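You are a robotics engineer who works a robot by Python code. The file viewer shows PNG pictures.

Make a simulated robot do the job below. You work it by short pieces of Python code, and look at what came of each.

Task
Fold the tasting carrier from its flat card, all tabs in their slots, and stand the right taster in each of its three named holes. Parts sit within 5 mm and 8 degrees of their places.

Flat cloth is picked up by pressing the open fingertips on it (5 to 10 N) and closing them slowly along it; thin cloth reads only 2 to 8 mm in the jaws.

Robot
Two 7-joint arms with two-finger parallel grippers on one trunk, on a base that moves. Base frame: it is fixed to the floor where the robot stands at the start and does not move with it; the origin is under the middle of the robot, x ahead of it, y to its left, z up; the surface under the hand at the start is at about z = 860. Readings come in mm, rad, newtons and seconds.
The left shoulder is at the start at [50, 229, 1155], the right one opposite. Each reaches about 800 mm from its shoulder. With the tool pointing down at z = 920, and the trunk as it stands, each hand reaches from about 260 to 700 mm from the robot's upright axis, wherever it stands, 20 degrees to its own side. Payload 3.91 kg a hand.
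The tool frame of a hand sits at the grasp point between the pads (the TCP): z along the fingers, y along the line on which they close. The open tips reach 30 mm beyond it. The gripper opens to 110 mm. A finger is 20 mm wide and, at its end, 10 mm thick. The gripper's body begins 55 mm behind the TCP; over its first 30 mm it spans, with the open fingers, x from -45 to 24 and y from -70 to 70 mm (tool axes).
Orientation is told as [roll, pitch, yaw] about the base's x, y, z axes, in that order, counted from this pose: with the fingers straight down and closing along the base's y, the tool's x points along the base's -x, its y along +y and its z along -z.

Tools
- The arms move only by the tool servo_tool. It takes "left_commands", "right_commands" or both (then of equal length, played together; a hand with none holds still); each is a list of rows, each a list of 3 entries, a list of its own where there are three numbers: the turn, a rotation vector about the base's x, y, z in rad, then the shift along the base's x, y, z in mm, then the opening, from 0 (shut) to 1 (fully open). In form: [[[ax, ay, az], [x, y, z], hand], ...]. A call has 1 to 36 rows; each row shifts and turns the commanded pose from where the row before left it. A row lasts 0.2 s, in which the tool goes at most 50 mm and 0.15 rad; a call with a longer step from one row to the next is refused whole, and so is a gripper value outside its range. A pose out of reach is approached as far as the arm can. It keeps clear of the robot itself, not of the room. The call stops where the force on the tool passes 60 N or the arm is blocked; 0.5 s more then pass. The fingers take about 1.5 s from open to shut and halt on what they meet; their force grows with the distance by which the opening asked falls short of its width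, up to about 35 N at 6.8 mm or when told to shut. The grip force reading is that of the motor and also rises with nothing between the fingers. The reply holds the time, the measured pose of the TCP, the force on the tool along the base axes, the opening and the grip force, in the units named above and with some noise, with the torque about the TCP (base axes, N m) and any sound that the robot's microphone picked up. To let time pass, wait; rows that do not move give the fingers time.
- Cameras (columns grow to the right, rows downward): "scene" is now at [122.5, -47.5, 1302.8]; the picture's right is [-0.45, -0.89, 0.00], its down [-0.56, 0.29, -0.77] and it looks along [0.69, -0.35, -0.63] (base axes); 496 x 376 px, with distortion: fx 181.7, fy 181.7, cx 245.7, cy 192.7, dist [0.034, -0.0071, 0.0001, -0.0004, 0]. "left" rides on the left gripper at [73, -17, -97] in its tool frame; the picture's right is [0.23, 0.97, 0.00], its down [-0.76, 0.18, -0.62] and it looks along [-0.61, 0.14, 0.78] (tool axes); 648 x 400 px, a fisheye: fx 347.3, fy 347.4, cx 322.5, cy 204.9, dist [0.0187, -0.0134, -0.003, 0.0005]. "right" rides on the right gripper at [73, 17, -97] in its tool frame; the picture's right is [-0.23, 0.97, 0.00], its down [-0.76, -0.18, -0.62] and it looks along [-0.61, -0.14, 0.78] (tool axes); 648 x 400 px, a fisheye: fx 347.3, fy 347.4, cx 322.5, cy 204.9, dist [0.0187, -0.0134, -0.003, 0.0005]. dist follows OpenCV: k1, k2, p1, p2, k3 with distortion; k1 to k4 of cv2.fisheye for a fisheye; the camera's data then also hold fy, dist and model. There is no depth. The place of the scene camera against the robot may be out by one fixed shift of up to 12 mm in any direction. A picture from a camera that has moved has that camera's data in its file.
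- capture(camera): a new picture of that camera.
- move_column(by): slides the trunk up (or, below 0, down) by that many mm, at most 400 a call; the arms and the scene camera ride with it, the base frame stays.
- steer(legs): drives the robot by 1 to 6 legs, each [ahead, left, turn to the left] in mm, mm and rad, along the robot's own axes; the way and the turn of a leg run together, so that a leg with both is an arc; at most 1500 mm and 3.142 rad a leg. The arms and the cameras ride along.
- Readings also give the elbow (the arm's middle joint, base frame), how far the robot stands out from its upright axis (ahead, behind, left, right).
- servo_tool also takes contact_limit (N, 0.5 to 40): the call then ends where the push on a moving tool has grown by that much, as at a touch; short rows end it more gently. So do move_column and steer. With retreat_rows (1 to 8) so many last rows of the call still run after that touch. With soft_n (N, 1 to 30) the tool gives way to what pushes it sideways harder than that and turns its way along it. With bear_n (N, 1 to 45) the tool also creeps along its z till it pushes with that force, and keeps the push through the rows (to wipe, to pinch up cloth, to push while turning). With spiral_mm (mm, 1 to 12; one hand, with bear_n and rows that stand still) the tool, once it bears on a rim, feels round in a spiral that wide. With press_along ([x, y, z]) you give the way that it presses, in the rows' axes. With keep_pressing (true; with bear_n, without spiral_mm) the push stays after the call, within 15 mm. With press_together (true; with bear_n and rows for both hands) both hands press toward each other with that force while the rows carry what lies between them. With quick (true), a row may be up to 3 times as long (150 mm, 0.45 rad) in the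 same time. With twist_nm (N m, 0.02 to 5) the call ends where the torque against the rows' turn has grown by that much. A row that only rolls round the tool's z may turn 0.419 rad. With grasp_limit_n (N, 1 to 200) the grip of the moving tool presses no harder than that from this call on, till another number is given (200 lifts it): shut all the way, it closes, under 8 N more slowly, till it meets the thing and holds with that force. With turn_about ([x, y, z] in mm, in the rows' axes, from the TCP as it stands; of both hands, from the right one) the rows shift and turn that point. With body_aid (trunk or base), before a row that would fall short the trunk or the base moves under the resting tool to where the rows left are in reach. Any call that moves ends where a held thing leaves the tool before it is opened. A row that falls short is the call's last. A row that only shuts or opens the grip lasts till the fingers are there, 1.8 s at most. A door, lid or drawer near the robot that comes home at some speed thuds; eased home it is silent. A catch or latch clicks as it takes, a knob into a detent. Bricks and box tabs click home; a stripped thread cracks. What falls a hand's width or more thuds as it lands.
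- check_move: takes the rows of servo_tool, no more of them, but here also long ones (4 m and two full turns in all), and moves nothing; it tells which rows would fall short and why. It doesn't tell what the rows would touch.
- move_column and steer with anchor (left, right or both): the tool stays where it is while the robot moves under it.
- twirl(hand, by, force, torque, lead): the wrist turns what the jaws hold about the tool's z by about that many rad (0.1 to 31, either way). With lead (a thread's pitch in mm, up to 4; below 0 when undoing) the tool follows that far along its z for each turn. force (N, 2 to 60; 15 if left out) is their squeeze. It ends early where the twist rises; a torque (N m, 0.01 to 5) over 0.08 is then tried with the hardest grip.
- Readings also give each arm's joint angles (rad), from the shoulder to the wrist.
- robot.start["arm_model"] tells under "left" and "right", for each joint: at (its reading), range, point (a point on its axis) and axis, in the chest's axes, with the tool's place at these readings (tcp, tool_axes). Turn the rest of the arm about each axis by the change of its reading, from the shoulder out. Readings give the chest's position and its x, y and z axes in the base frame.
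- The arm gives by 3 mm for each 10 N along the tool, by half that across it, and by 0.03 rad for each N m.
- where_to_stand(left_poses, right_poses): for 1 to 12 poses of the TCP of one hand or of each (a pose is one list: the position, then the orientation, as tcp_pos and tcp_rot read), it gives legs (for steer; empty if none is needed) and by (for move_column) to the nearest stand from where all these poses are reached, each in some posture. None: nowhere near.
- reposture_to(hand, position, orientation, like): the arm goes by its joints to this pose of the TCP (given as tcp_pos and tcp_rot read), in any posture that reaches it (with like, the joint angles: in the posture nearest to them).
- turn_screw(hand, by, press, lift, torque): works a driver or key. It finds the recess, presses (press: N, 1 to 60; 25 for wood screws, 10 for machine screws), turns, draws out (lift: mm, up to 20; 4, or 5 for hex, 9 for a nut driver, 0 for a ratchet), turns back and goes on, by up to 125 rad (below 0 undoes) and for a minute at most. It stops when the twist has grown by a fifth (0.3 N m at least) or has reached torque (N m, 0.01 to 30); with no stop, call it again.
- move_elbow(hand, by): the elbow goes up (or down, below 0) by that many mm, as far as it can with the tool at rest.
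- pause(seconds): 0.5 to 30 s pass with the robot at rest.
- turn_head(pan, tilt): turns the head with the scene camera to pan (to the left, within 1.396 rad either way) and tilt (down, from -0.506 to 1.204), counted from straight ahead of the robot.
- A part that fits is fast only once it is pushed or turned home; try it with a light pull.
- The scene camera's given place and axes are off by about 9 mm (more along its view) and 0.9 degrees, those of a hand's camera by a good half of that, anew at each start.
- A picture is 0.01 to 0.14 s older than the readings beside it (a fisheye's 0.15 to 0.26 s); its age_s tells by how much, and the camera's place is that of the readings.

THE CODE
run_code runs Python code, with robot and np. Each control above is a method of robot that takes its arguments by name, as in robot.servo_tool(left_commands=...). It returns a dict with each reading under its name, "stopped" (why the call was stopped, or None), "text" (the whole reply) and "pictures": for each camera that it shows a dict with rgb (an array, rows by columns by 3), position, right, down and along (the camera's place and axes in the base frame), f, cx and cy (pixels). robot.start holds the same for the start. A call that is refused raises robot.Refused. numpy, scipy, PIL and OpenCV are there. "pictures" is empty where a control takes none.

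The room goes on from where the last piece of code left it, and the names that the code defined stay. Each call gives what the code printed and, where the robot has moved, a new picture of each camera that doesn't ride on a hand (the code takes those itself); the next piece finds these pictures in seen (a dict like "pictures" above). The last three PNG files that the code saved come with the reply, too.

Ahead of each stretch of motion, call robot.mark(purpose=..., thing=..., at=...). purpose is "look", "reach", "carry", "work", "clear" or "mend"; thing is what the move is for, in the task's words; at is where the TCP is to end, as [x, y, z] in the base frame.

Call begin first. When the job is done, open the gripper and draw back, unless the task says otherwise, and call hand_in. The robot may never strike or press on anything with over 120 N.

Request:
begin()

```text
The code runs in /workdir/runs/start0.
clock: 0.0
left_tcp_pos: [414.6, -38.8, 1135.5]
left_tcp_rot: [0.0, 0.0, 0.0]
left_contact_force: [0.1, -0.5, -0.1]
left_wrist_torque: [0.0, 0.01, -0.02]
left_opening: 109.8
left_grasp_force: 0.0
left_joint angles: [1.936, 0.119, -1.477, 1.445, 1.918, -1.745, 1.375]
left_elbow: [337.4, 246.5, 1265.4]
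right_tcp_pos: [300.6, -375.2, 1095.8]
right_tcp_rot: [0.0, 0.001, -0.001]
right_contact_force: [-0.1, 0.1, 0.2]
right_wrist_torque: [0.02, 0.0, 0.01]
right_opening: 109.7
right_grasp_force: 0.0
right_joint angles: [1.0, 1.504, -0.487, 2.178, -1.29, 2.009, -2.424]
right_elbow: [83.7, -538.0, 1155.8]
trunk travel left (down, up): [-375.0, 128.0]
robot x, y, heading: [2.4, -3.2, 0.006]
stands out: [460.0, 295.0, 303.0, 602.0]
chest position: [-1.0, 0.1, 1154.1]
chest axes: [[1.0, 0.0, 0.0], [0.0, 1.0, 0.0], [0.0, 0.0, 1.0]]
head pan, tilt: [-0.471, 0.686]
at 0 s; pictures: scene
```

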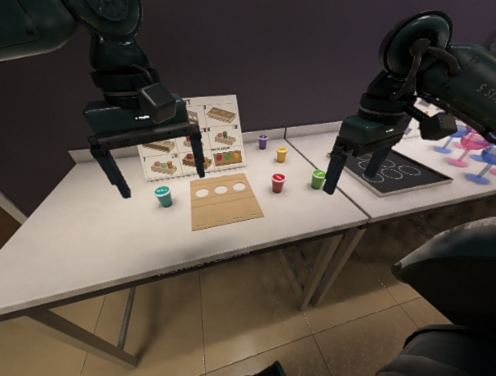

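```python
from PIL import Image
import cv2, json
print(robot.start.keys())
def save(p,name,scale=1,crop=None):
    im=Image.fromarray(p['rgb'])
    if crop: im=im.crop(crop)
    if scale!=1: im=im.resize((int(im.width*scale),int(im.height*scale)),Image.LANCZOS)
    im.save(name)
P={}
for c in ['scene','left','right']:
    r=robot.capture(camera=c)
    P[c]=r['pictures'][c]
    print(c,{k:v for k,v in P[c].items() if k!='rgb'})
save(P['scene'],'s.png',4,(110,80,360,260))
save(P['left'],'l.png',2)
save(P['right'],'r.png',2)
print(robot.start['arm_model'])
```

```text
dict_keys(['stopped', 'text', 'clock', 'left_tcp_pos', 'left_tcp_rot', 'left_contact_force', 'left_wrist_torque', 'left_opening', 'left_grasp_force', 'left_joint angles', 'left_elbow', 'right_tcp_pos', 'right_tcp_rot', 'right_contact_force', 'right_wrist_torque', 'right_opening', 'right_grasp_force', 'right_joint angles', 'right_elbow', 'trunk travel left (down, up)', 'robot x, y, heading', 'stands out', 'chest position', 'chest axes', 'head pan, tilt', 'pictures', 'arm_model'])
scene {'position': array([ 122.5,  -47.5, 1302.8]), 'right': array([-0.4535, -0.8912,  0.    ]), 'down': array([-0.565 ,  0.2875, -0.7734]), 'along': array([ 0.6892, -0.3507, -0.634 ]), 'f': 181.7, 'cx': 245.7, 'cy': 192.7, 'fy': 181.7, 'dist': array([ 0.034 , -0.0071,  0.0001, -0.0004,  0.    ]), 'model': 'radial', 'age_s': 0.048}
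left {'position': array([ 339.4,  -56.9, 1233.9]), 'right': array([-2.277e-01,  9.738e-01, -7.000e-04]), 'down': array([0.7621, 0.1787, 0.6223]), 'along': array([ 0.6061,  0.1412, -0.7828]), 'f': 347.3, 'cx': 322.5, 'cy': 204.9, 'fy': 347.4, 'dist': array([ 0.0187, -0.0134, -0.003 ,  0.0005]), 'model': 'fisheye', 'age_s': 0.176}
right {'position': array([ 227.5, -358. , 1193.6]), 'right': array([ 2.259e-01,  9.741e-01, -4.000e-04]), 'down': array([ 0.7625, -0.1766,  0.6224]), 'along': array([ 0.6062, -0.1409, -0.7827]), 'f': 347.3, 'cx': 322.5, 'cy': 204.9, 'fy': 347.4, 'dist': array([ 0.0187, -0.0134, -0.003 ,  0.0005]), 'model': 'fisheye', 'age_s': 0.208}
{'left': {'at': [1.93627, 0.11938, -1.47602, 1.44566, 1.91881, -1.74533, 1.37532], 'range': [[-1.15192, 2.96706], [-0.40143, 2.56563], [-2.56563, 2.56563], [0.03491, 2.51327], [-2.86234, 2.86234], [-2.00713, 2.00713], [-3.00197, 3.00197]], 'point': [[50.0, 164.6, 0.0], [50.0, 229.0, 0.0], [136.2, 240.1, 33.0], [339.0, 246.1, 112.6], [375.6, 158.2, 136.1], [414.8, -38.8, 171.5], [414.8, -38.8, 116.5]], 'axis': [[0.0, -1.0, 0.0], [-0.3574, 0.0, 0.9339], [-0.9273, -0.119, -0.3549], [0.3664, -0.0939, -0.9257], [-0.1921, 0.9658, -0.174], [-0.9808, -0.195, 0.0], [-0.0001, 0.0004, 1.0]], 'slides': [False, False, False, False, False, False, False], 'tcp': [414.8, -38.9, -18.5], 'tool_axes': [[-1.0, -0.0007, -0.0001], [-0.0007, 1.0, -0.0004], [0.0001, -0.0004, -1.0]]}, 'right': {'at': [1.00042, 1.50465, -0.48747, 2.17852, -1.2898, 2.00835, -2.42479], 'range': [[-1.15192, 2.96706], [-0.40143, 2.56563], [-2.56563, 2.56563], [0.03491, 2.51327], [-2.86234, 2.86234], [-2.00713, 2.00713], [-3.00197, 3.00197]], 'point': [[50.0, -164.6, 0.0], [50.0, -229.0, 0.0], [55.2, -321.8, -3.3], [84.6, -537.7, -1.2], [161.0, -496.6, 44.5], [300.3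, -375.2, 130.9], [300.3, -375.2, 75.9]], 'axis': [[0.0, -1.0, 0.0], [-0.54, 0.0, -0.8417], [0.0556, -0.9978, -0.0356], [-0.4892, -0.0583, 0.8702], [0.6829, 0.5951, 0.4237], [-0.657, 0.7539, -0.0001], [0.0001, 0.0, -1.0]], 'slides': [False, False, False, False, False, False, False], 'tcp': [300.4, -375.2, -59.1], 'tool_axes': [[-1.0, 0.0, -0.0001], [0.0, 1.0, 0.0], [0.0001, 0.0, -1.0]]}}
at 0 s; pictures: s.png, l.png, r.png
```

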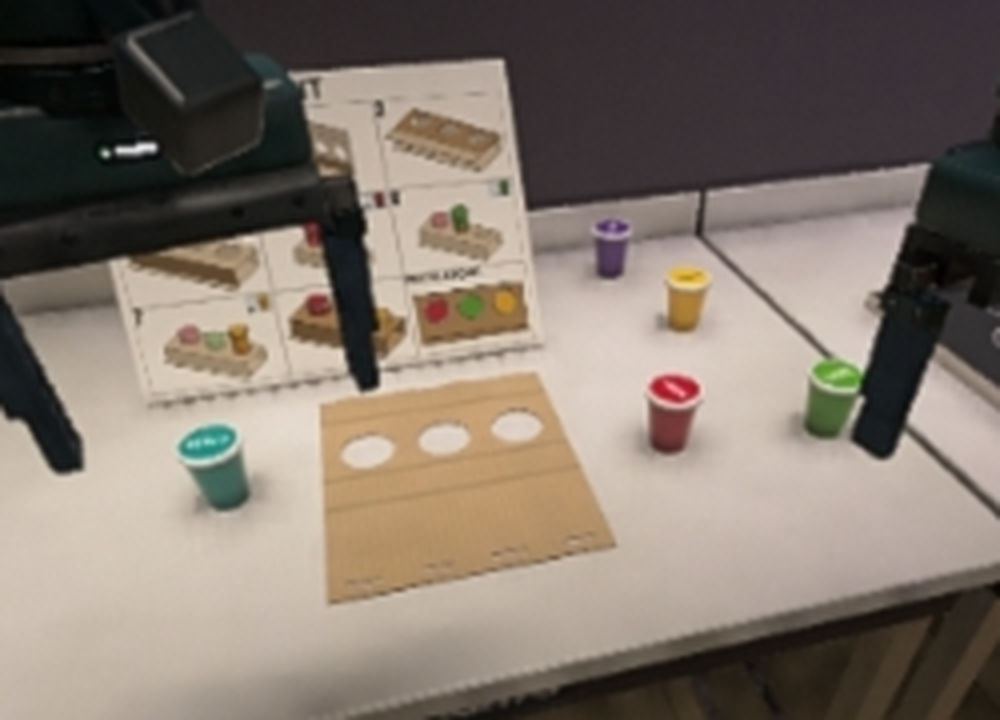

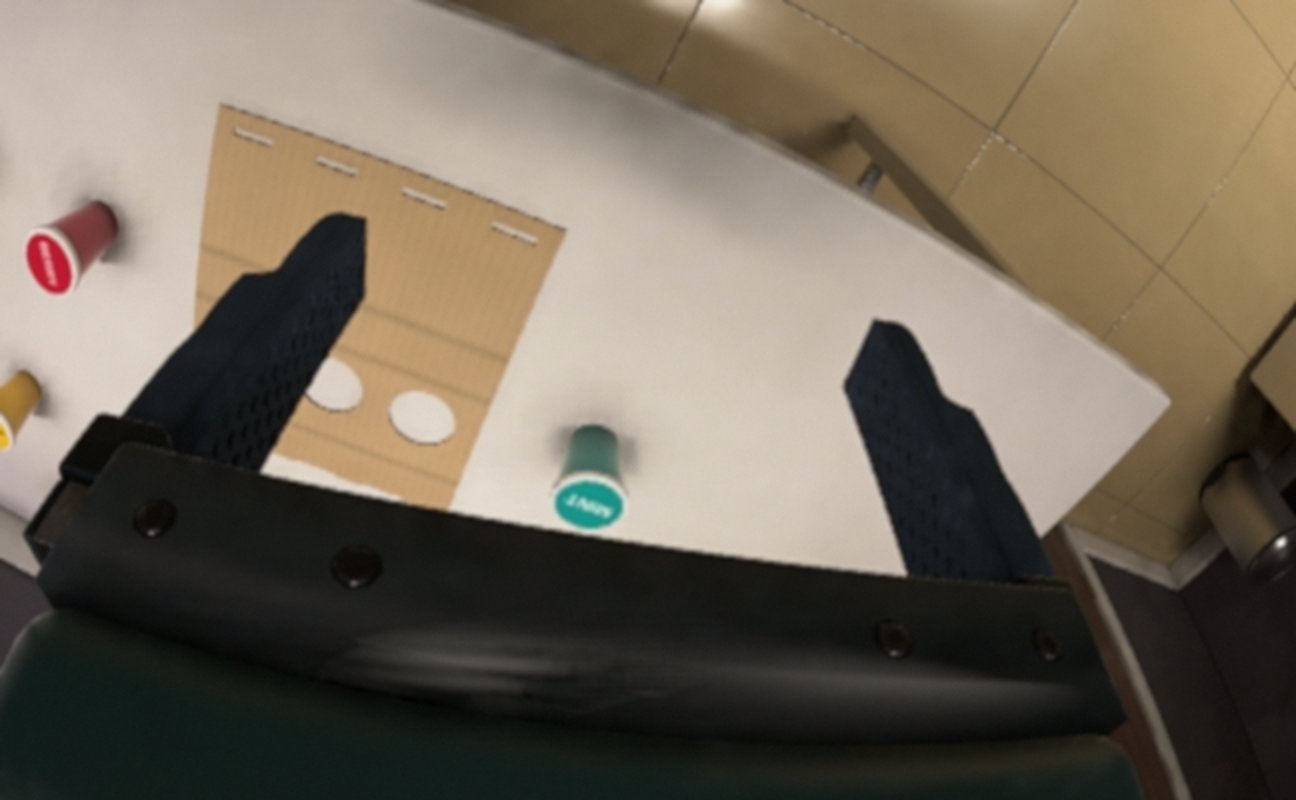

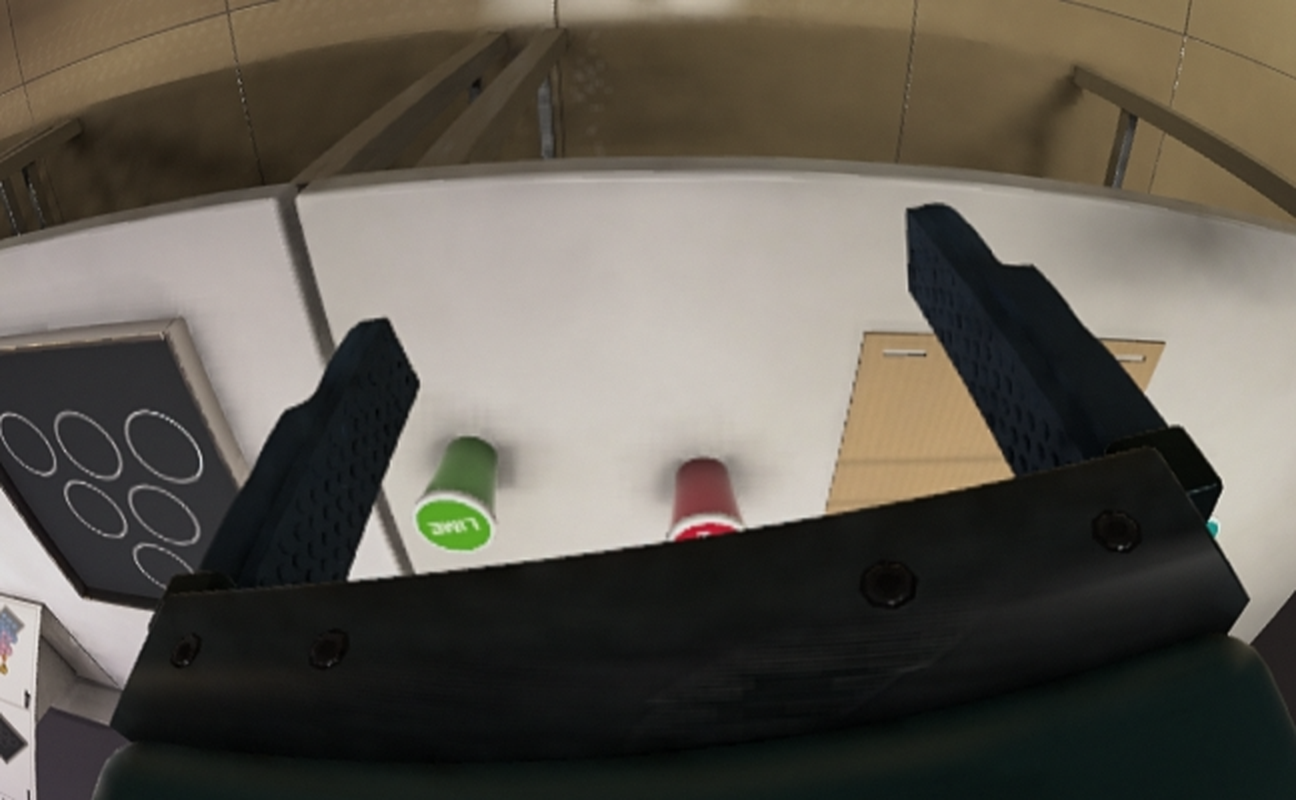

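```python
from scipy.spatial.transform import Rotation as Rot
def ray(p,u,v):
    pts=np.array([[[u,v]]],float)
    K=np.array([[p['f'],0,p['cx']],[0,p['fy'],p['cy']],[0,0,1]])
    if p['model']=='fisheye':
        x,y=cv2.fisheye.undistortPoints(pts,K,np.array(p['dist'],float))[0,0]
    else:
        x,y=cv2.undistortPoints(pts,K,np.array(p['dist'],float))[0,0]
    d=x*p['right']+y*p['down']+p['along']
    return d/np.linalg.norm(d)
def onz(p,u,v,z=860):
    d=ray(p,u,v); t=(z-p['position'][2])/d[2]
    return p['position']+t*d
def proj(p,X):
    X=np.atleast_2d(np.array(X,float))-p['position']
    c=np.stack([X@p['right'],X@p['down'],X@p['along']],1)
    x=c[:,0]/c[:,2]; y=c[:,1]/c[:,2]
    d=p['dist']
    if p['model']=='fisheye':
        r=np.hypot(c[:,0],c[:,1]); th=np.arctan2(r,c[:,2])
        thd=th*(1+d[0]*th**2+d[1]*th**4+d[2]*th**6+d[3]*th**8)
        r=np.maximum(r,1e-9)
        x=c[:,0]/r*thd; y=c[:,1]/r*thd
    else:
        r2=x*x+y*y; k=1+d[0]*r2+d[1]*r2**2+d[4]*r2**3
        x,y=x*k+2*d[2]*x*y+d[3]*(r2+2*x*x), y*k+d[2]*(r2+2*y*y)+2*d[3]*x*y
    return np.stack([p['f']*x+p['cx'],p['fy']*y+p['cy']],1)
def planeview(p,O,U,V,w,h,s):
    # image with origin O, columns along U, rows along V ; s px/mm
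    a,b=np.meshgrid(np.arange(int(w*s))/s,np.arange(int(h*s))/s)
    X=np.array(O,float)+a.reshape(-1,1)*np.array(U,float)+b.reshape(-1,1)*np.array(V,float)
    uv=proj(p,X).astype(np.float32)
    return cv2.remap(p['rgb'],uv[:,0].reshape(a.shape),uv[:,1].reshape(a.shape),cv2.INTER_CUBIC)
def top(p,x0,x1,y0,y1,z=860,s=2,grid=50):
    im=planeview(p,[x1,y1,z],[0,-1,0],[-1,0,0],y1-y0,x1-x0,s).copy()
    if grid:
        for x in range(int(np.ceil(x0/grid))*grid,int(x1)+1,grid):
            r=int((x1-x)*s); cv2.line(im,(0,r),(14,r),(0,0,255),1); cv2.putText(im,str(x),(16,r+4),0,0.4,(0,0,255),1)
            for y in range(int(np.ceil(y0/grid))*grid,int(y1)+1,grid):
                cv2.drawMarker(im,(int((y1-y)*s),r),(0,0,255),cv2.MARKER_CROSS,5,1)
        for y in range(int(np.ceil(y0/grid))*grid,int(y1)+1,grid):
            c=int((y1-y)*s); cv2.line(im,(c,0),(c,14),(0,0,255),1); cv2.putText(im,str(y),(c-14,26),0,0.4,(0,0,255),1)
    return im
for c in P:
    Image.fromarray(top(P[c],300,850,-550,100,860,1.6)).save(f't_{c}.png')
```

```text
at 0 s; pictures: t_scene.png, t_left.png, t_right.png
```

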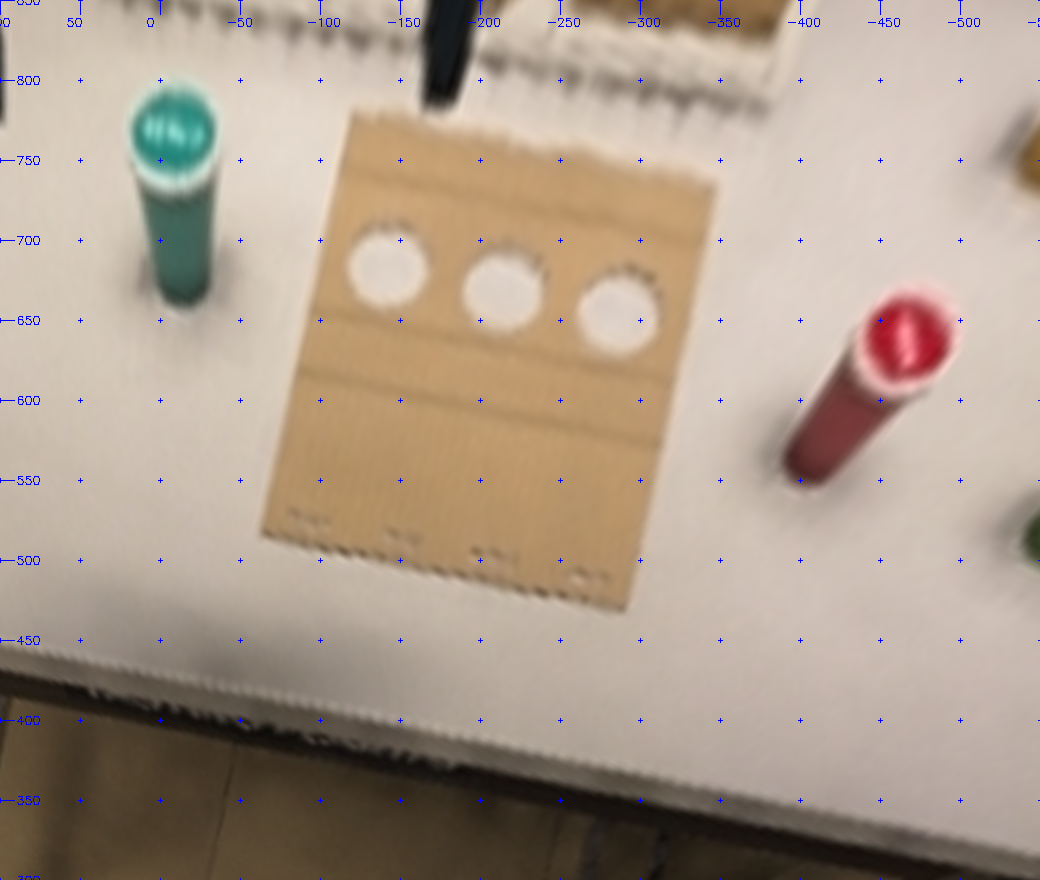

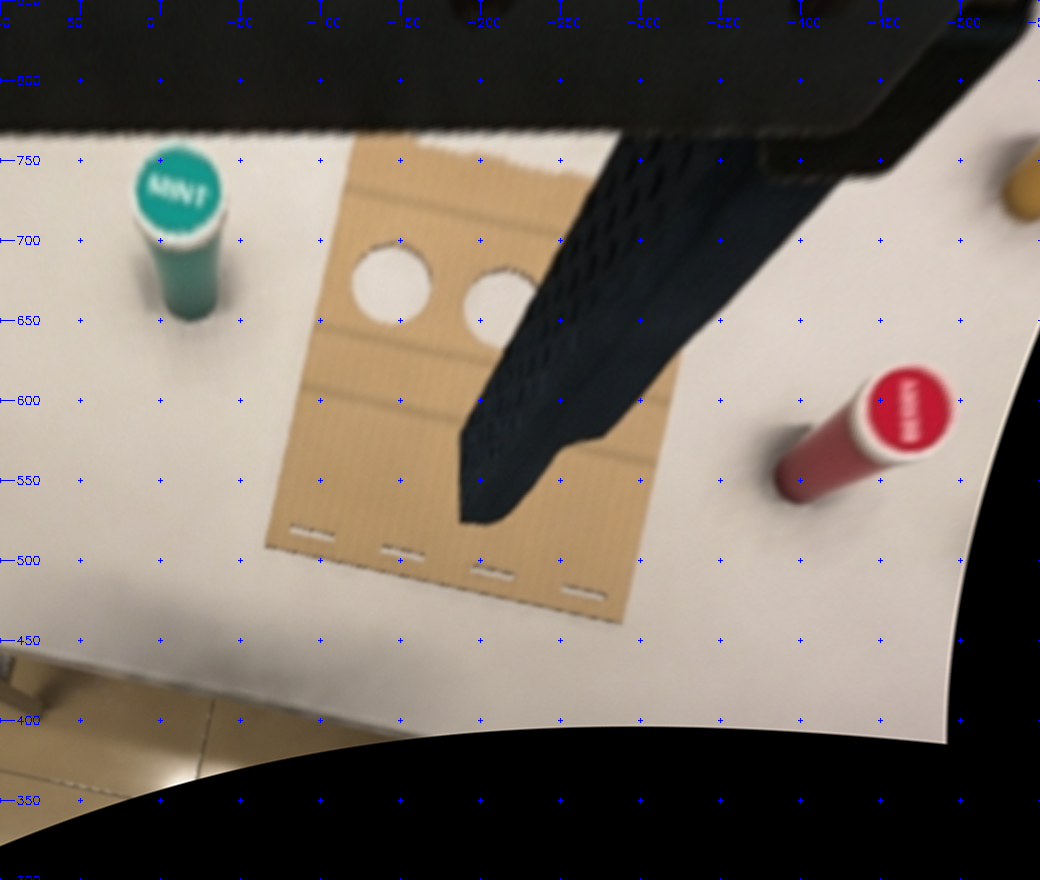

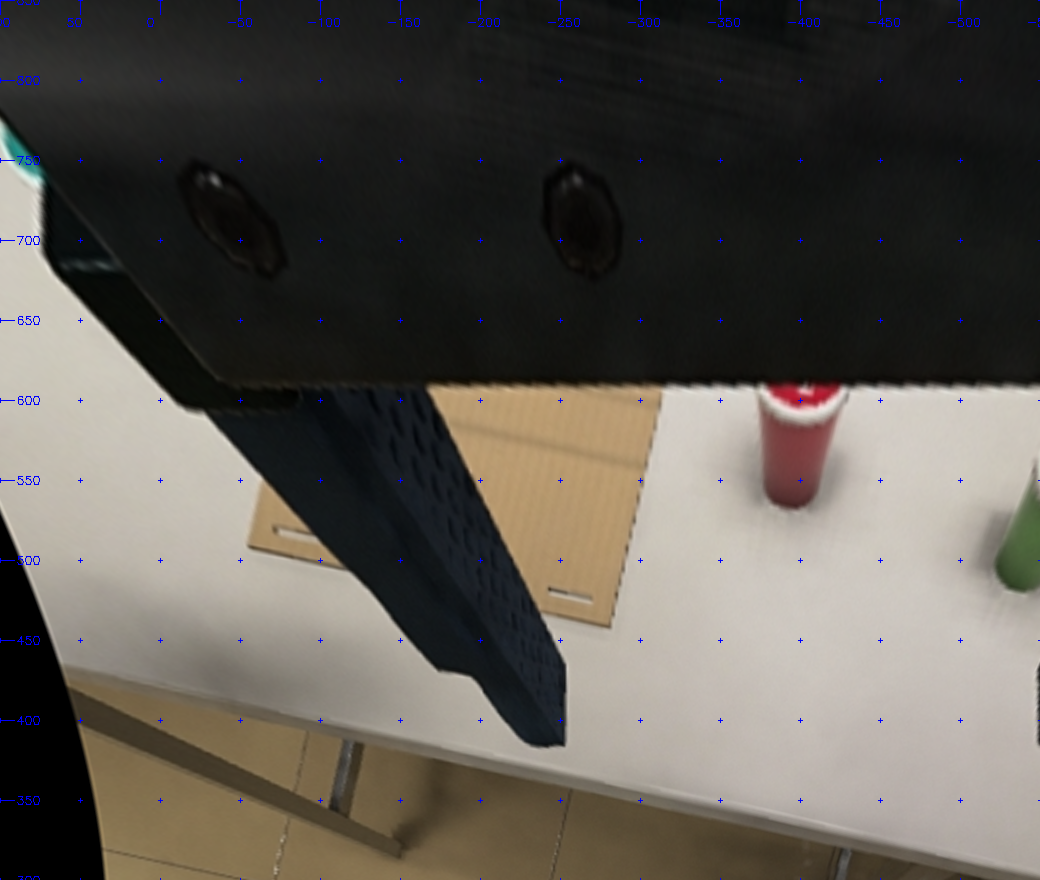

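```python
R0=np.diag([-1.,1,-1])
S={'last':robot.start}
def upd(r):
    S['last']=r; return r
def rotm(rpy): return Rot.from_euler('xyz',rpy).as_matrix()@R0
def rpy(R): return Rot.from_matrix(R@R0.T).as_euler('xyz')
def pose(h,r=None):
    r=r or S['last']; return np.array(r[h+'_tcp_pos'],float), rotm(r[h+'_tcp_rot'])
def show(r,hs=('left','right')):
    print('t',r['clock'],'stopped:',r['stopped'])
    for h in hs:
        print(h,r[h+'_tcp_pos'],r[h+'_tcp_rot'],'F',r[h+'_contact_force'],'T',r[h+'_wrist_torque'],'open',r[h+'_opening'],'gf',r[h+'_grasp_force'],'q',r[h+'_joint angles'])
    for l in r['text'].split('\n'):
        if 'sound' in l.lower() or 'click' in l.lower() or 'short' in l.lower(): print('>>',l)
th=-0.216
U=np.array([np.cos(th),np.sin(th),0]); V=np.array([-np.sin(th),np.cos(th),0])
tgt=160*U-85*V
A=np.array([[np.sin(th),-(1-np.cos(th))],[1-np.cos(th),np.sin(th)]])/th
al=np.linalg.solve(A,tgt[:2]); print(tgt,al)
robot.mark(purpose='reach',thing='flat card of the tasting carrier',at=list(map(float,tgt+414*U-39*V+[0,0,1135])))
r=upd(robot.steer(legs=[[float(al[0]),float(al[1]),th]])); print(r['text'])
r=upd(robot.turn_head(pan=-0.05,tilt=0.78)); print(r['text'])
```

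```text
[ 138.06444401 -117.31670512    0.        ] [ 150.19743573 -101.94926273]
clock: 1.9
left_tcp_pos: [536.4, -245.0, 1135.8]
left_tcp_rot: [0.0, 0.0, -0.215]
left_contact_force: [-0.5, -0.1, 0.2]
left_wrist_torque: [0.02, -0.01, -0.02]
left_opening: 109.8
left_grasp_force: 0.1
left_joint angles: [1.936, 0.119, -1.477, 1.445, 1.918, -1.745, 1.375]
left_elbow: [522.1, 50.7, 1269.4]
right_tcp_pos: [350.8, -548.2, 1096.3]
right_tcp_rot: [0.001, 0.0, -0.217]
right_contact_force: [-0.1, 0.0, 0.0]
right_wrist_torque: [-0.02, 0.01, -0.03]
right_opening: 109.7
right_grasp_force: 0.0
right_joint angles: [1.0, 1.504, -0.487, 2.178, -1.29, 2.009, -2.424]
right_elbow: [105.5, -658.4, 1153.9]
trunk travel left (down, up): [-375.0, 128.0]
robot x, y, heading: [141.8, -115.6, -0.215]
stands out: [460.0, 295.0, 303.0, 602.0]
chest position: [139.4, -118.5, 1153.9]
chest axes: [[0.9766, -0.2153, -0.0004], [0.2153, 0.9766, 0.0004], [0.0003, -0.0005, 1.0]]
head pan, tilt: [-0.471, 0.686]
clock: 3.1
left_tcp_pos: [536.5, -245.1, 1135.9]
left_tcp_rot: [0.0, 0.0, -0.215]
left_contact_force: [-0.3, 0.2, 0.3]
left_wrist_torque: [0.02, -0.02, -0.03]
left_opening: 109.8
left_grasp_force: 0.1
left_joint angles: [1.936, 0.119, -1.477, 1.445, 1.918, -1.745, 1.375]
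left_elbow: [524.7, 50.9, 1267.9]
right_tcp_pos: [351.0, -548.2, 1096.6]
right_tcp_rot: [0.001, 0.0, -0.217]
right_contact_force: [0.1, 0.0, -0.7]
right_wrist_torque: [0.0, 0.0, 0.0]
right_opening: 109.7
right_grasp_force: 0.1
right_joint angles: [1.0, 1.504, -0.487, 2.178, -1.29, 2.009, -2.424]
right_elbow: [105.5, -658.4, 1153.9]
trunk travel left (down, up): [-375.0, 128.0]
robot x, y, heading: [142.2, -115.9, -0.215]
stands out: [460.0, 295.0, 303.0, 602.0]
chest position: [139.6, -118.4, 1153.9]
chest axes: [[0.9765, -0.2155, 0.0], [0.2155, 0.9765, 0.0], [0.0, 0.0, 1.0]]
head pan, tilt: [-0.052, 0.782]
at 3 s; pictures: scene
```

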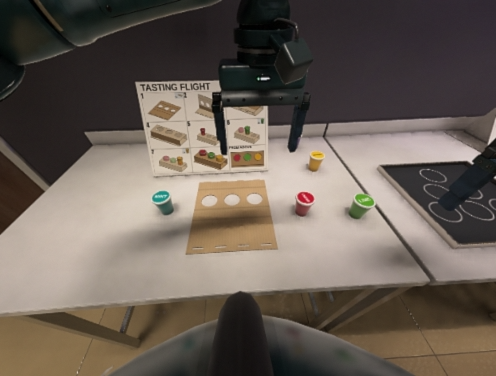

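```python
O=np.array([139.5,-118.4,0]); RW=np.stack([U,V,[0,0,1]],1)
def B(u,v=None,z=None):
    p=np.array([u,v,z] if v is not None else u,float); return O+p@RW.T
def W(p): return (np.array(p,float)-O)@RW
def cap(c,n=1):
    ps=[robot.capture(camera=c)['pictures'][c] for i in range(n)]
    p=dict(ps[-1]); p['rgb']=np.mean([q['rgb'].astype(float) for q in ps],0).round().astype(np.uint8)
    p['position']=np.mean([q['position'] for q in ps],0)
    return p
def topw(p,u0,u1,v0,v1,z=860,s=2,grid=50):
    im=planeview(p,B(u1,v1,z),-V,-U,v1-v0,u1-u0,s).copy()
    if grid:
        for x in range(int(np.ceil(u0/grid))*grid,int(u1)+1,grid):
            r=int((u1-x)*s); cv2.line(im,(0,r),(14,r),(0,0,255),1); cv2.putText(im,str(x),(16,r+4),0,0.4,(0,0,255),1)
            for y in range(int(np.ceil(v0/grid))*grid,int(v1)+1,grid):
                cv2.drawMarker(im,(int((v1-y)*s),r),(0,0,255),cv2.MARKER_CROSS,5,1)
        for y in range(int(np.ceil(v0/grid))*grid,int(v1)+1,grid):
            c=int((v1-y)*s); cv2.line(im,(c,0),(c,14),(0,0,255),1); cv2.putText(im,str(y),(c-14,26),0,0.4,(0,0,255),1)
    return im
P1={c:cap(c,4) for c in ['scene','left','right']}
save(P1['scene'],'s.png',7,(128,72,278,184))
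Image.fromarray(topw(P1['left'],300,680,-260,260,860,2.4)).save('l.png')
Image.fromarray(topw(P1['scene'],230,800,-420,260,860,1.8)).save('r.png')
```

```text
at 3 s; pictures: s.png, l.png, r.png
```

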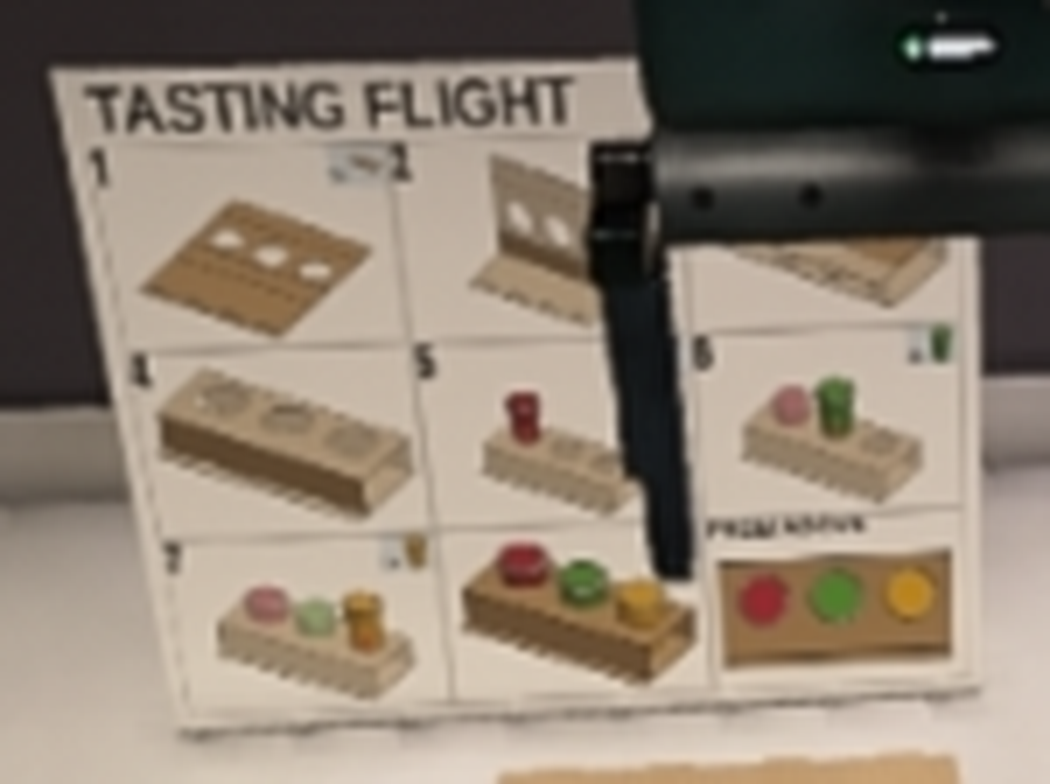

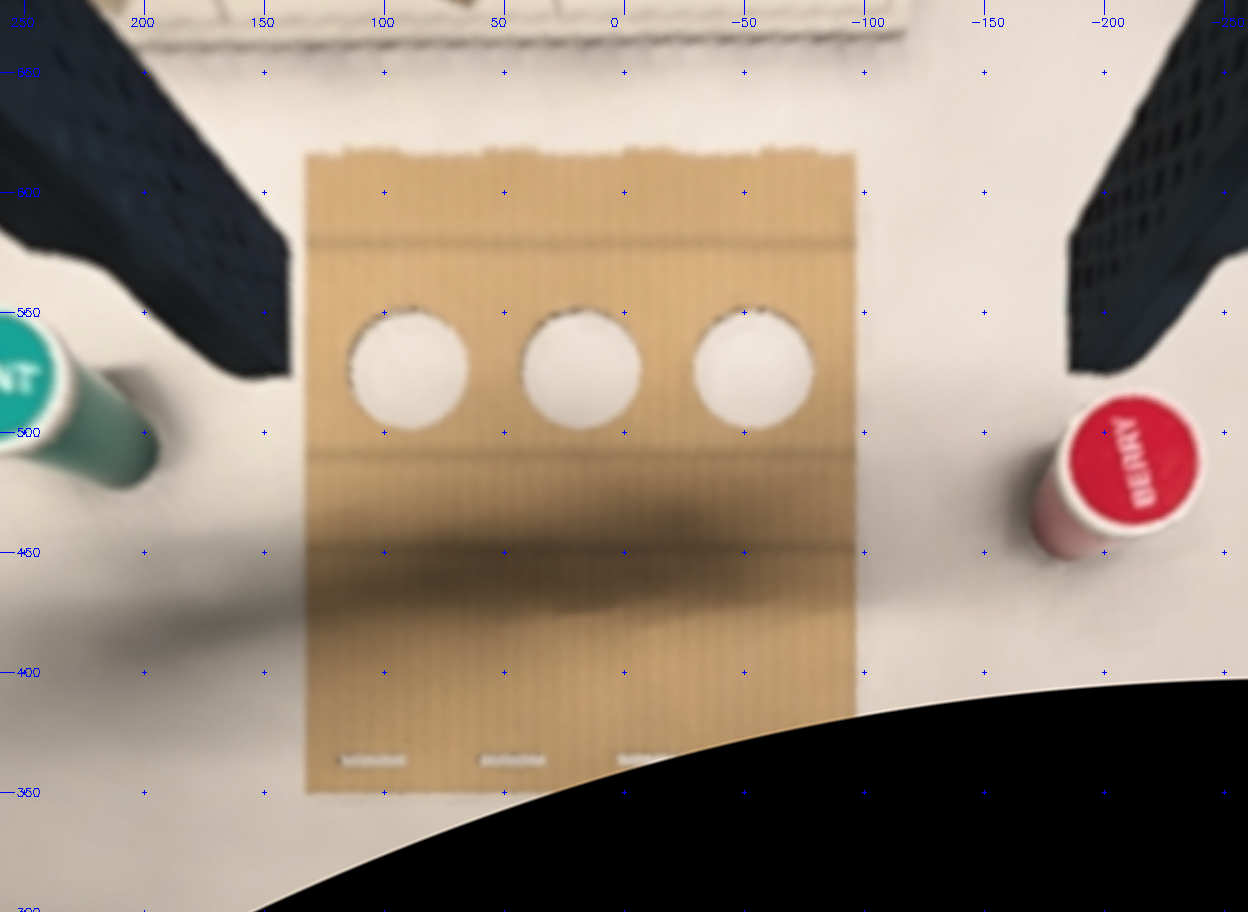

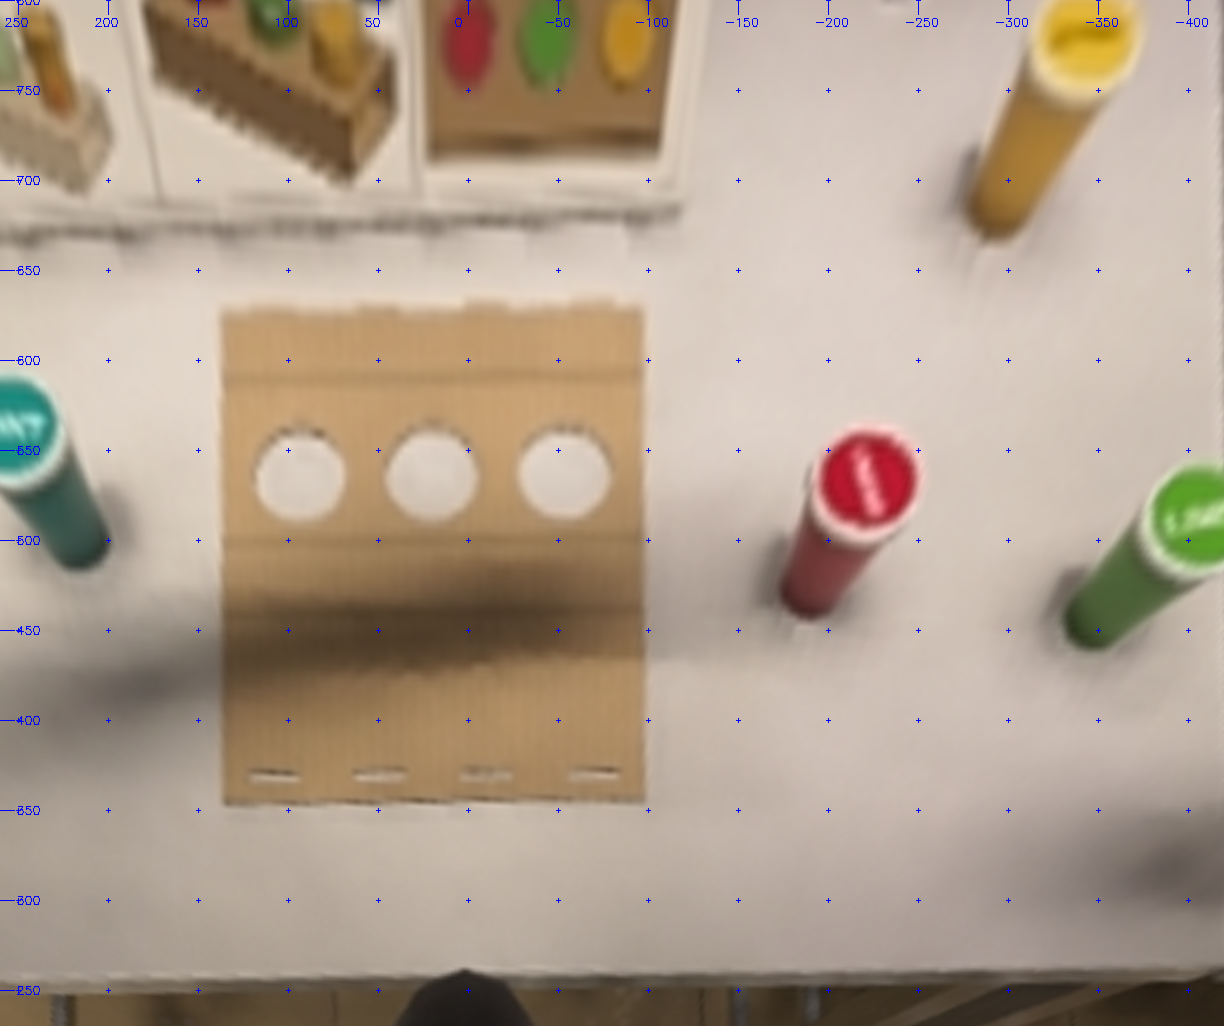

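```python
p=P1['right']; tp,R=pose('right')
# view of plane tool x=+10: columns tool y, rows tool z
s=7
im=planeview(p,tp+R@np.array([10,-90,45]),R[:,1],-R[:,2],180,110,s).copy()
im=(255*(im/255.)**0.55).astype(np.uint8)
for y in range(-90,91,10):
    for z in range(-60,41,10):
        cv2.drawMarker(im,(int((y+90)*s),int((45-z)*s)),(255,0,0),cv2.MARKER_CROSS,5,1)
    cv2.putText(im,str(y),(int((y+90)*s)-10,12),0,0.4,(255,0,0),1)
for z in range(-60,41,10): cv2.putText(im,str(z),(600,int((45-z)*s)),0,0.4,(255,0,0),1)
Image.fromarray(im).save('r.png')
Image.fromarray(P1['left']['rgb'][::-1,::-1]).resize((1296,800),Image.LANCZOS).save('l.png')
q=dict(P1['scene']); q['rgb']=(255*(q['rgb']/255.)**0.6).astype(np.uint8)
save(q,'s.png',6,(190,0,340,165))
print(W(tp),W(pose('left')[0]))
```

```text
[ 298.70186431 -374.48295857 1096.6       ] [ 414.92962419  -38.66906989 1135.9       ]
at 3 s; pictures: r.png, l.png, s.png
```

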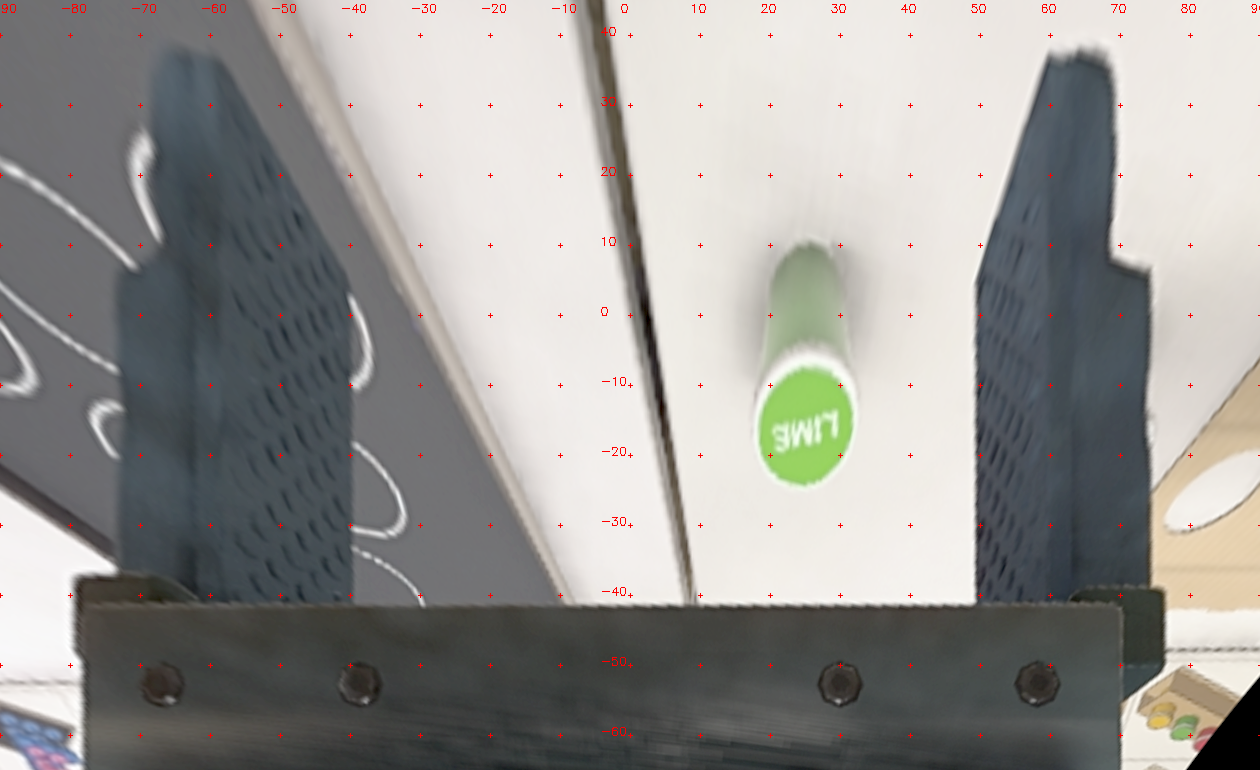

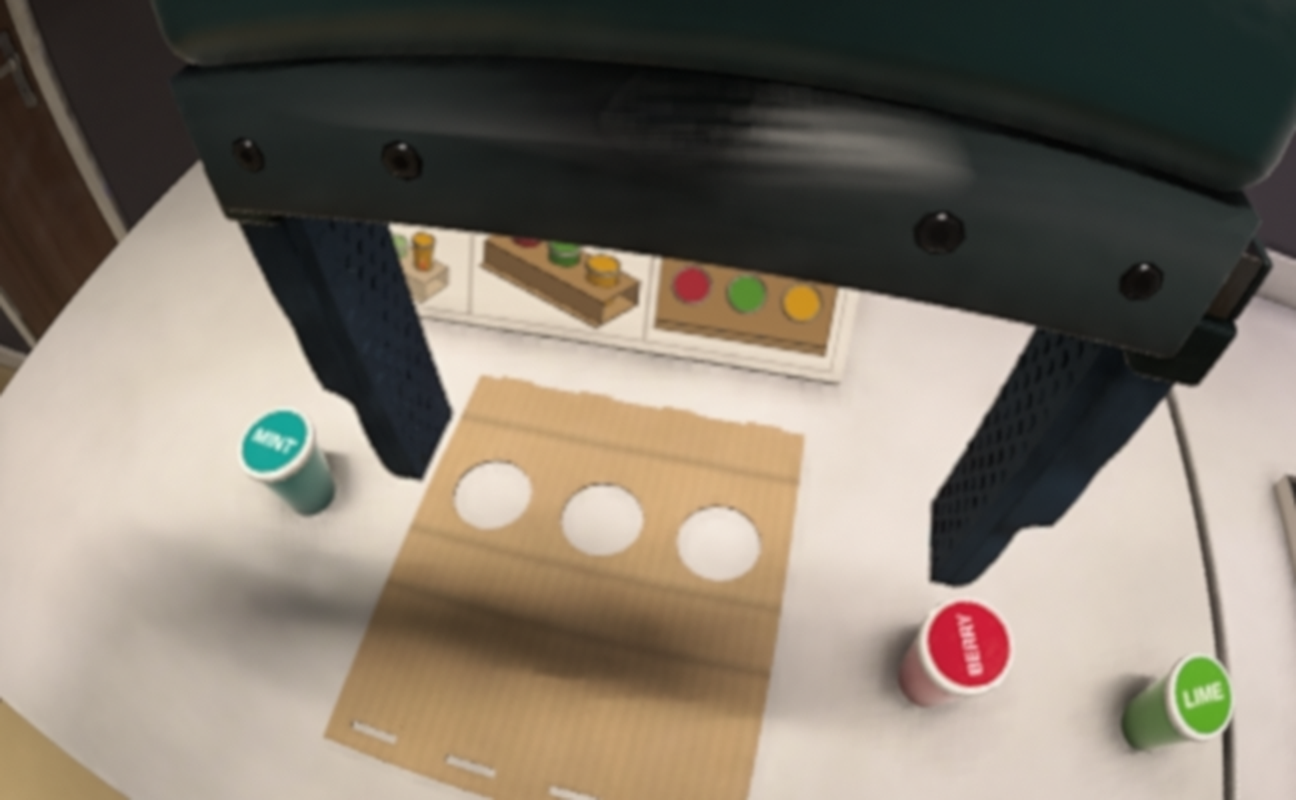

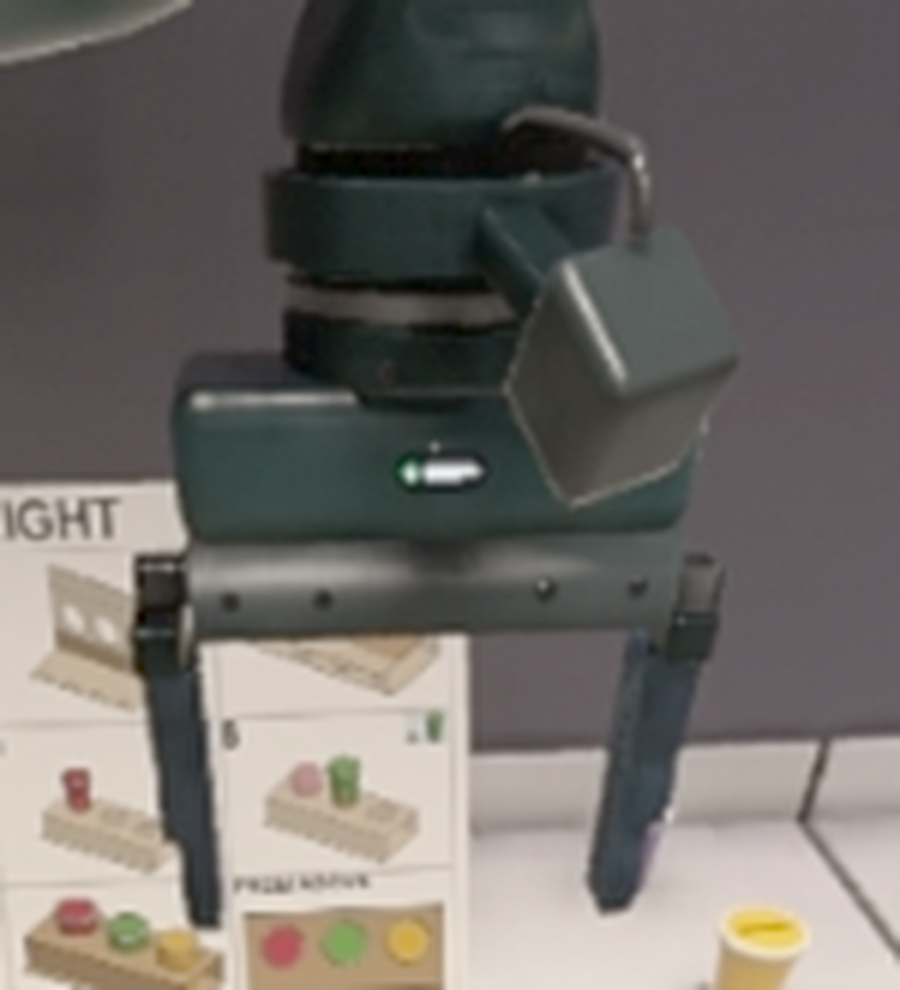

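```python
from scipy.interpolate import PchipInterpolator, CubicSpline
from scipy.spatial.transform import Slerp, RotationSpline
def rw(ax,deg):
    a={'u':U,'v':V,'z':np.array([0,0,1.])}[ax]; return Rot.from_rotvec(a*np.radians(deg)).as_matrix()
RD=RW@R0   # tool down, camera on my side, closing along v
def wpose(h,r=None):
    p,R=pose(h,r); return W(p),R
CMD={h:None for h in ('left','right')}
OPEN={'left':1.0,'right':1.0}
def start_of(h):
    p,R=wpose(h)
    return p,R,OPEN[h]
def mkpath(st,wps,n=None,vmax=40,wmax=0.125,ease=True):
    """st,(wps): (pos W, R, open). smooth path through the waypoints"""
    pts=[st]+list(wps)
    Pp=np.array([p[0] for p in pts],float); Rs=Rot.from_matrix([p[1] for p in pts]); Os=np.array([p[2] for p in pts],float)
    seg=[max(np.linalg.norm(Pp[i+1]-Pp[i])/vmax,(Rs[i+1]*Rs[i].inv()).magnitude()/wmax,abs(Os[i+1]-Os[i])*6,1e-3) for i in range(len(pts)-1)]
    t=np.r_[0,np.cumsum(seg)]
    fp=PchipInterpolator(t,Pp); fr=Slerp(t,Rs)
    def build(n):
        s=np.linspace(0,1,n+1)
        if ease: s=0.55*s+0.45*(1-np.cos(np.pi*s))/2
        tt=np.clip(s*t[-1],0,t[-1]); pp=fp(tt); rr=fr(tt); oo=np.interp(tt,t,Os)
        return [[[float(x) for x in (rr[i+1]*rr[i].inv()).as_rotvec()],[float(x) for x in RW@(pp[i+1]-pp[i])],float(np.clip(oo[i+1],0,1))] for i in range(n)]
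    if n is None:
        n=max(1,int(np.ceil(t[-1]*1.15)))
        while True:
            rows=build(n)
            if max(np.linalg.norm(r[0]) for r in rows)<0.149 and max(np.linalg.norm(r[1]) for r in rows)<49.5: break
            n+=1
    return build(n)
def plan(left=None,right=None,n=None,**kw):
    d={h:w for h,w in (('left',left),('right',right)) if w}
    if n is None: n=max(len(mkpath(start_of(h),w,**kw)) for h,w in d.items())
    return {h+'_commands':mkpath(start_of(h),w,n=n,**kw) for h,w in d.items()}
def wshow(r=None,hs=('left','right')):
    r=r or S['last']
    print('t',r['clock'],'stopped:',r['stopped'])
    for h in hs:
        p,R=wpose(h,r)
        print(h,p.round(1),'x',(RW.T@R[:,0]).round(3),'z',(RW.T@R[:,2]).round(3),'F',(np.array(r[h+'_contact_force'])@RW).round(1),'T',(np.array(r[h+'_wrist_torque'])@RW).round(2),'open',r[h+'_opening'],'gf',r[h+'_grasp_force'],'elbow',W(r[h+'_elbow']).round(0),'q',r[h+'_joint angles'])
    known=('clock','left_tcp','right_tcp','left_contact_force:','right_contact_force:','left_wrist','right_wrist','left_open','right_open','left_grasp','right_grasp','left_joint','right_joint','left_elbow','right_elbow','trunk travel','robot x','stands out','chest','head pan')
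    for l in r['text'].split('\n'):
        if not l.startswith(known): print('>>',l)
def run(cmds,**kw):
    r=upd(robot.servo_tool(**cmds,**kw))
    for k,v in cmds.items(): OPEN[k.split('_')[0]]=v[-1][2]
    wshow(r,[k.split('_')[0] for k in cmds]); return r
def mark(purpose,thing,p): robot.mark(purpose=purpose,thing=thing,at=[float(x) for x in B(p)])
def tcp_from(pt,R,local):  # TCP (W) such that tool-local point lies at pt (W)
    return np.array(pt,float)-RW.T@(R@np.array(local,float))
RM=rw('u',-55)@rw('z',90)@RD
print((RW.T@RM).round(2))
pL=tcp_from([383,120,862+45],RM,[-10,0,30]); print(pL)
pR=np.array([526,-18,965.])
c=plan(left=[([400,70,1060],rw('u',-25)@rw('z',45)@RD,0.75),(pL,RM,0.56)],right=[([430,-190,1050],RD,0.7),(pR,RD,0.41)])
print(len(c['left_commands']))
print(robot.check_move(**c)['text'])
```

```text
[[-0.   -1.   -0.  ]
 [-0.57  0.   -0.82]
 [ 0.82 -0.   -0.57]]
[383.         138.83879697 932.39881353]
17
every row is in reach
at 3 s; pictures: scene
```

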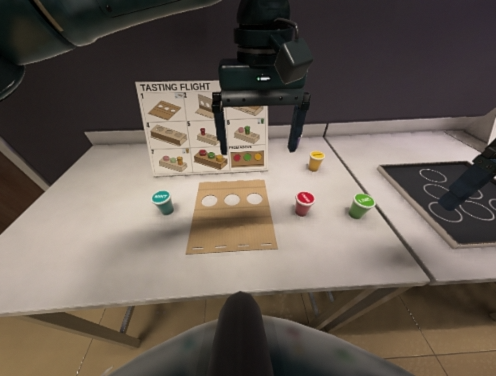

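```python
mark('reach','flat card of the tasting carrier',pR)
r=run(c)
P2={k:cap(k,3) for k in ['scene','left','right']}
def hv(p,name,s=2,flip=True,g=1.0):
    a=p['rgb'][::-1,::-1] if flip else p['rgb']
    a=(255*(a/255.)**g).astype(np.uint8)
    Image.fromarray(a).resize((int(a.shape[1]*s),int(a.shape[0]*s)),Image.LANCZOS).save(name)
hv(P2['left'],'l.png',flip=False); hv(P2['right'],'r.png',flip=False)
save(P2['scene'],'s.png',4,(60,80,380,300))
```

```text
t 7.4 stopped: None
left [383.1 139.5 933.5] x [-0.005 -0.573  0.82 ] z [ 0.003 -0.82  -0.573] F [0.7 0.5 0.6] T [ 0.01 -0.02  0.01] open 62.0 gf 0.0 elbow [ 177.  507. 1103.] q [1.175, 1.171, -1.497, 2.021, 2.175, -0.756, 1.974]
right [526.1 -18.2 964.6] x [-1.     0.005  0.001] z [-0.001 -0.001 -1.   ] F [ 0.3  0.3 -0.3] T [-0.04 -0.03 -0.02] open 45.5 gf 0.0 elbow [ 356. -266. 1142.] q [1.515, 0.182, -1.491, 1.225, -1.648, 1.623, -2.101]
>> left joints allow a turn about the tool's z of: [5.061, -1.571]
>> right joints allow a turn about the tool's z of: [5.061, -0.873]
at 7 s; pictures: scene, l.png, r.png, s.png
```

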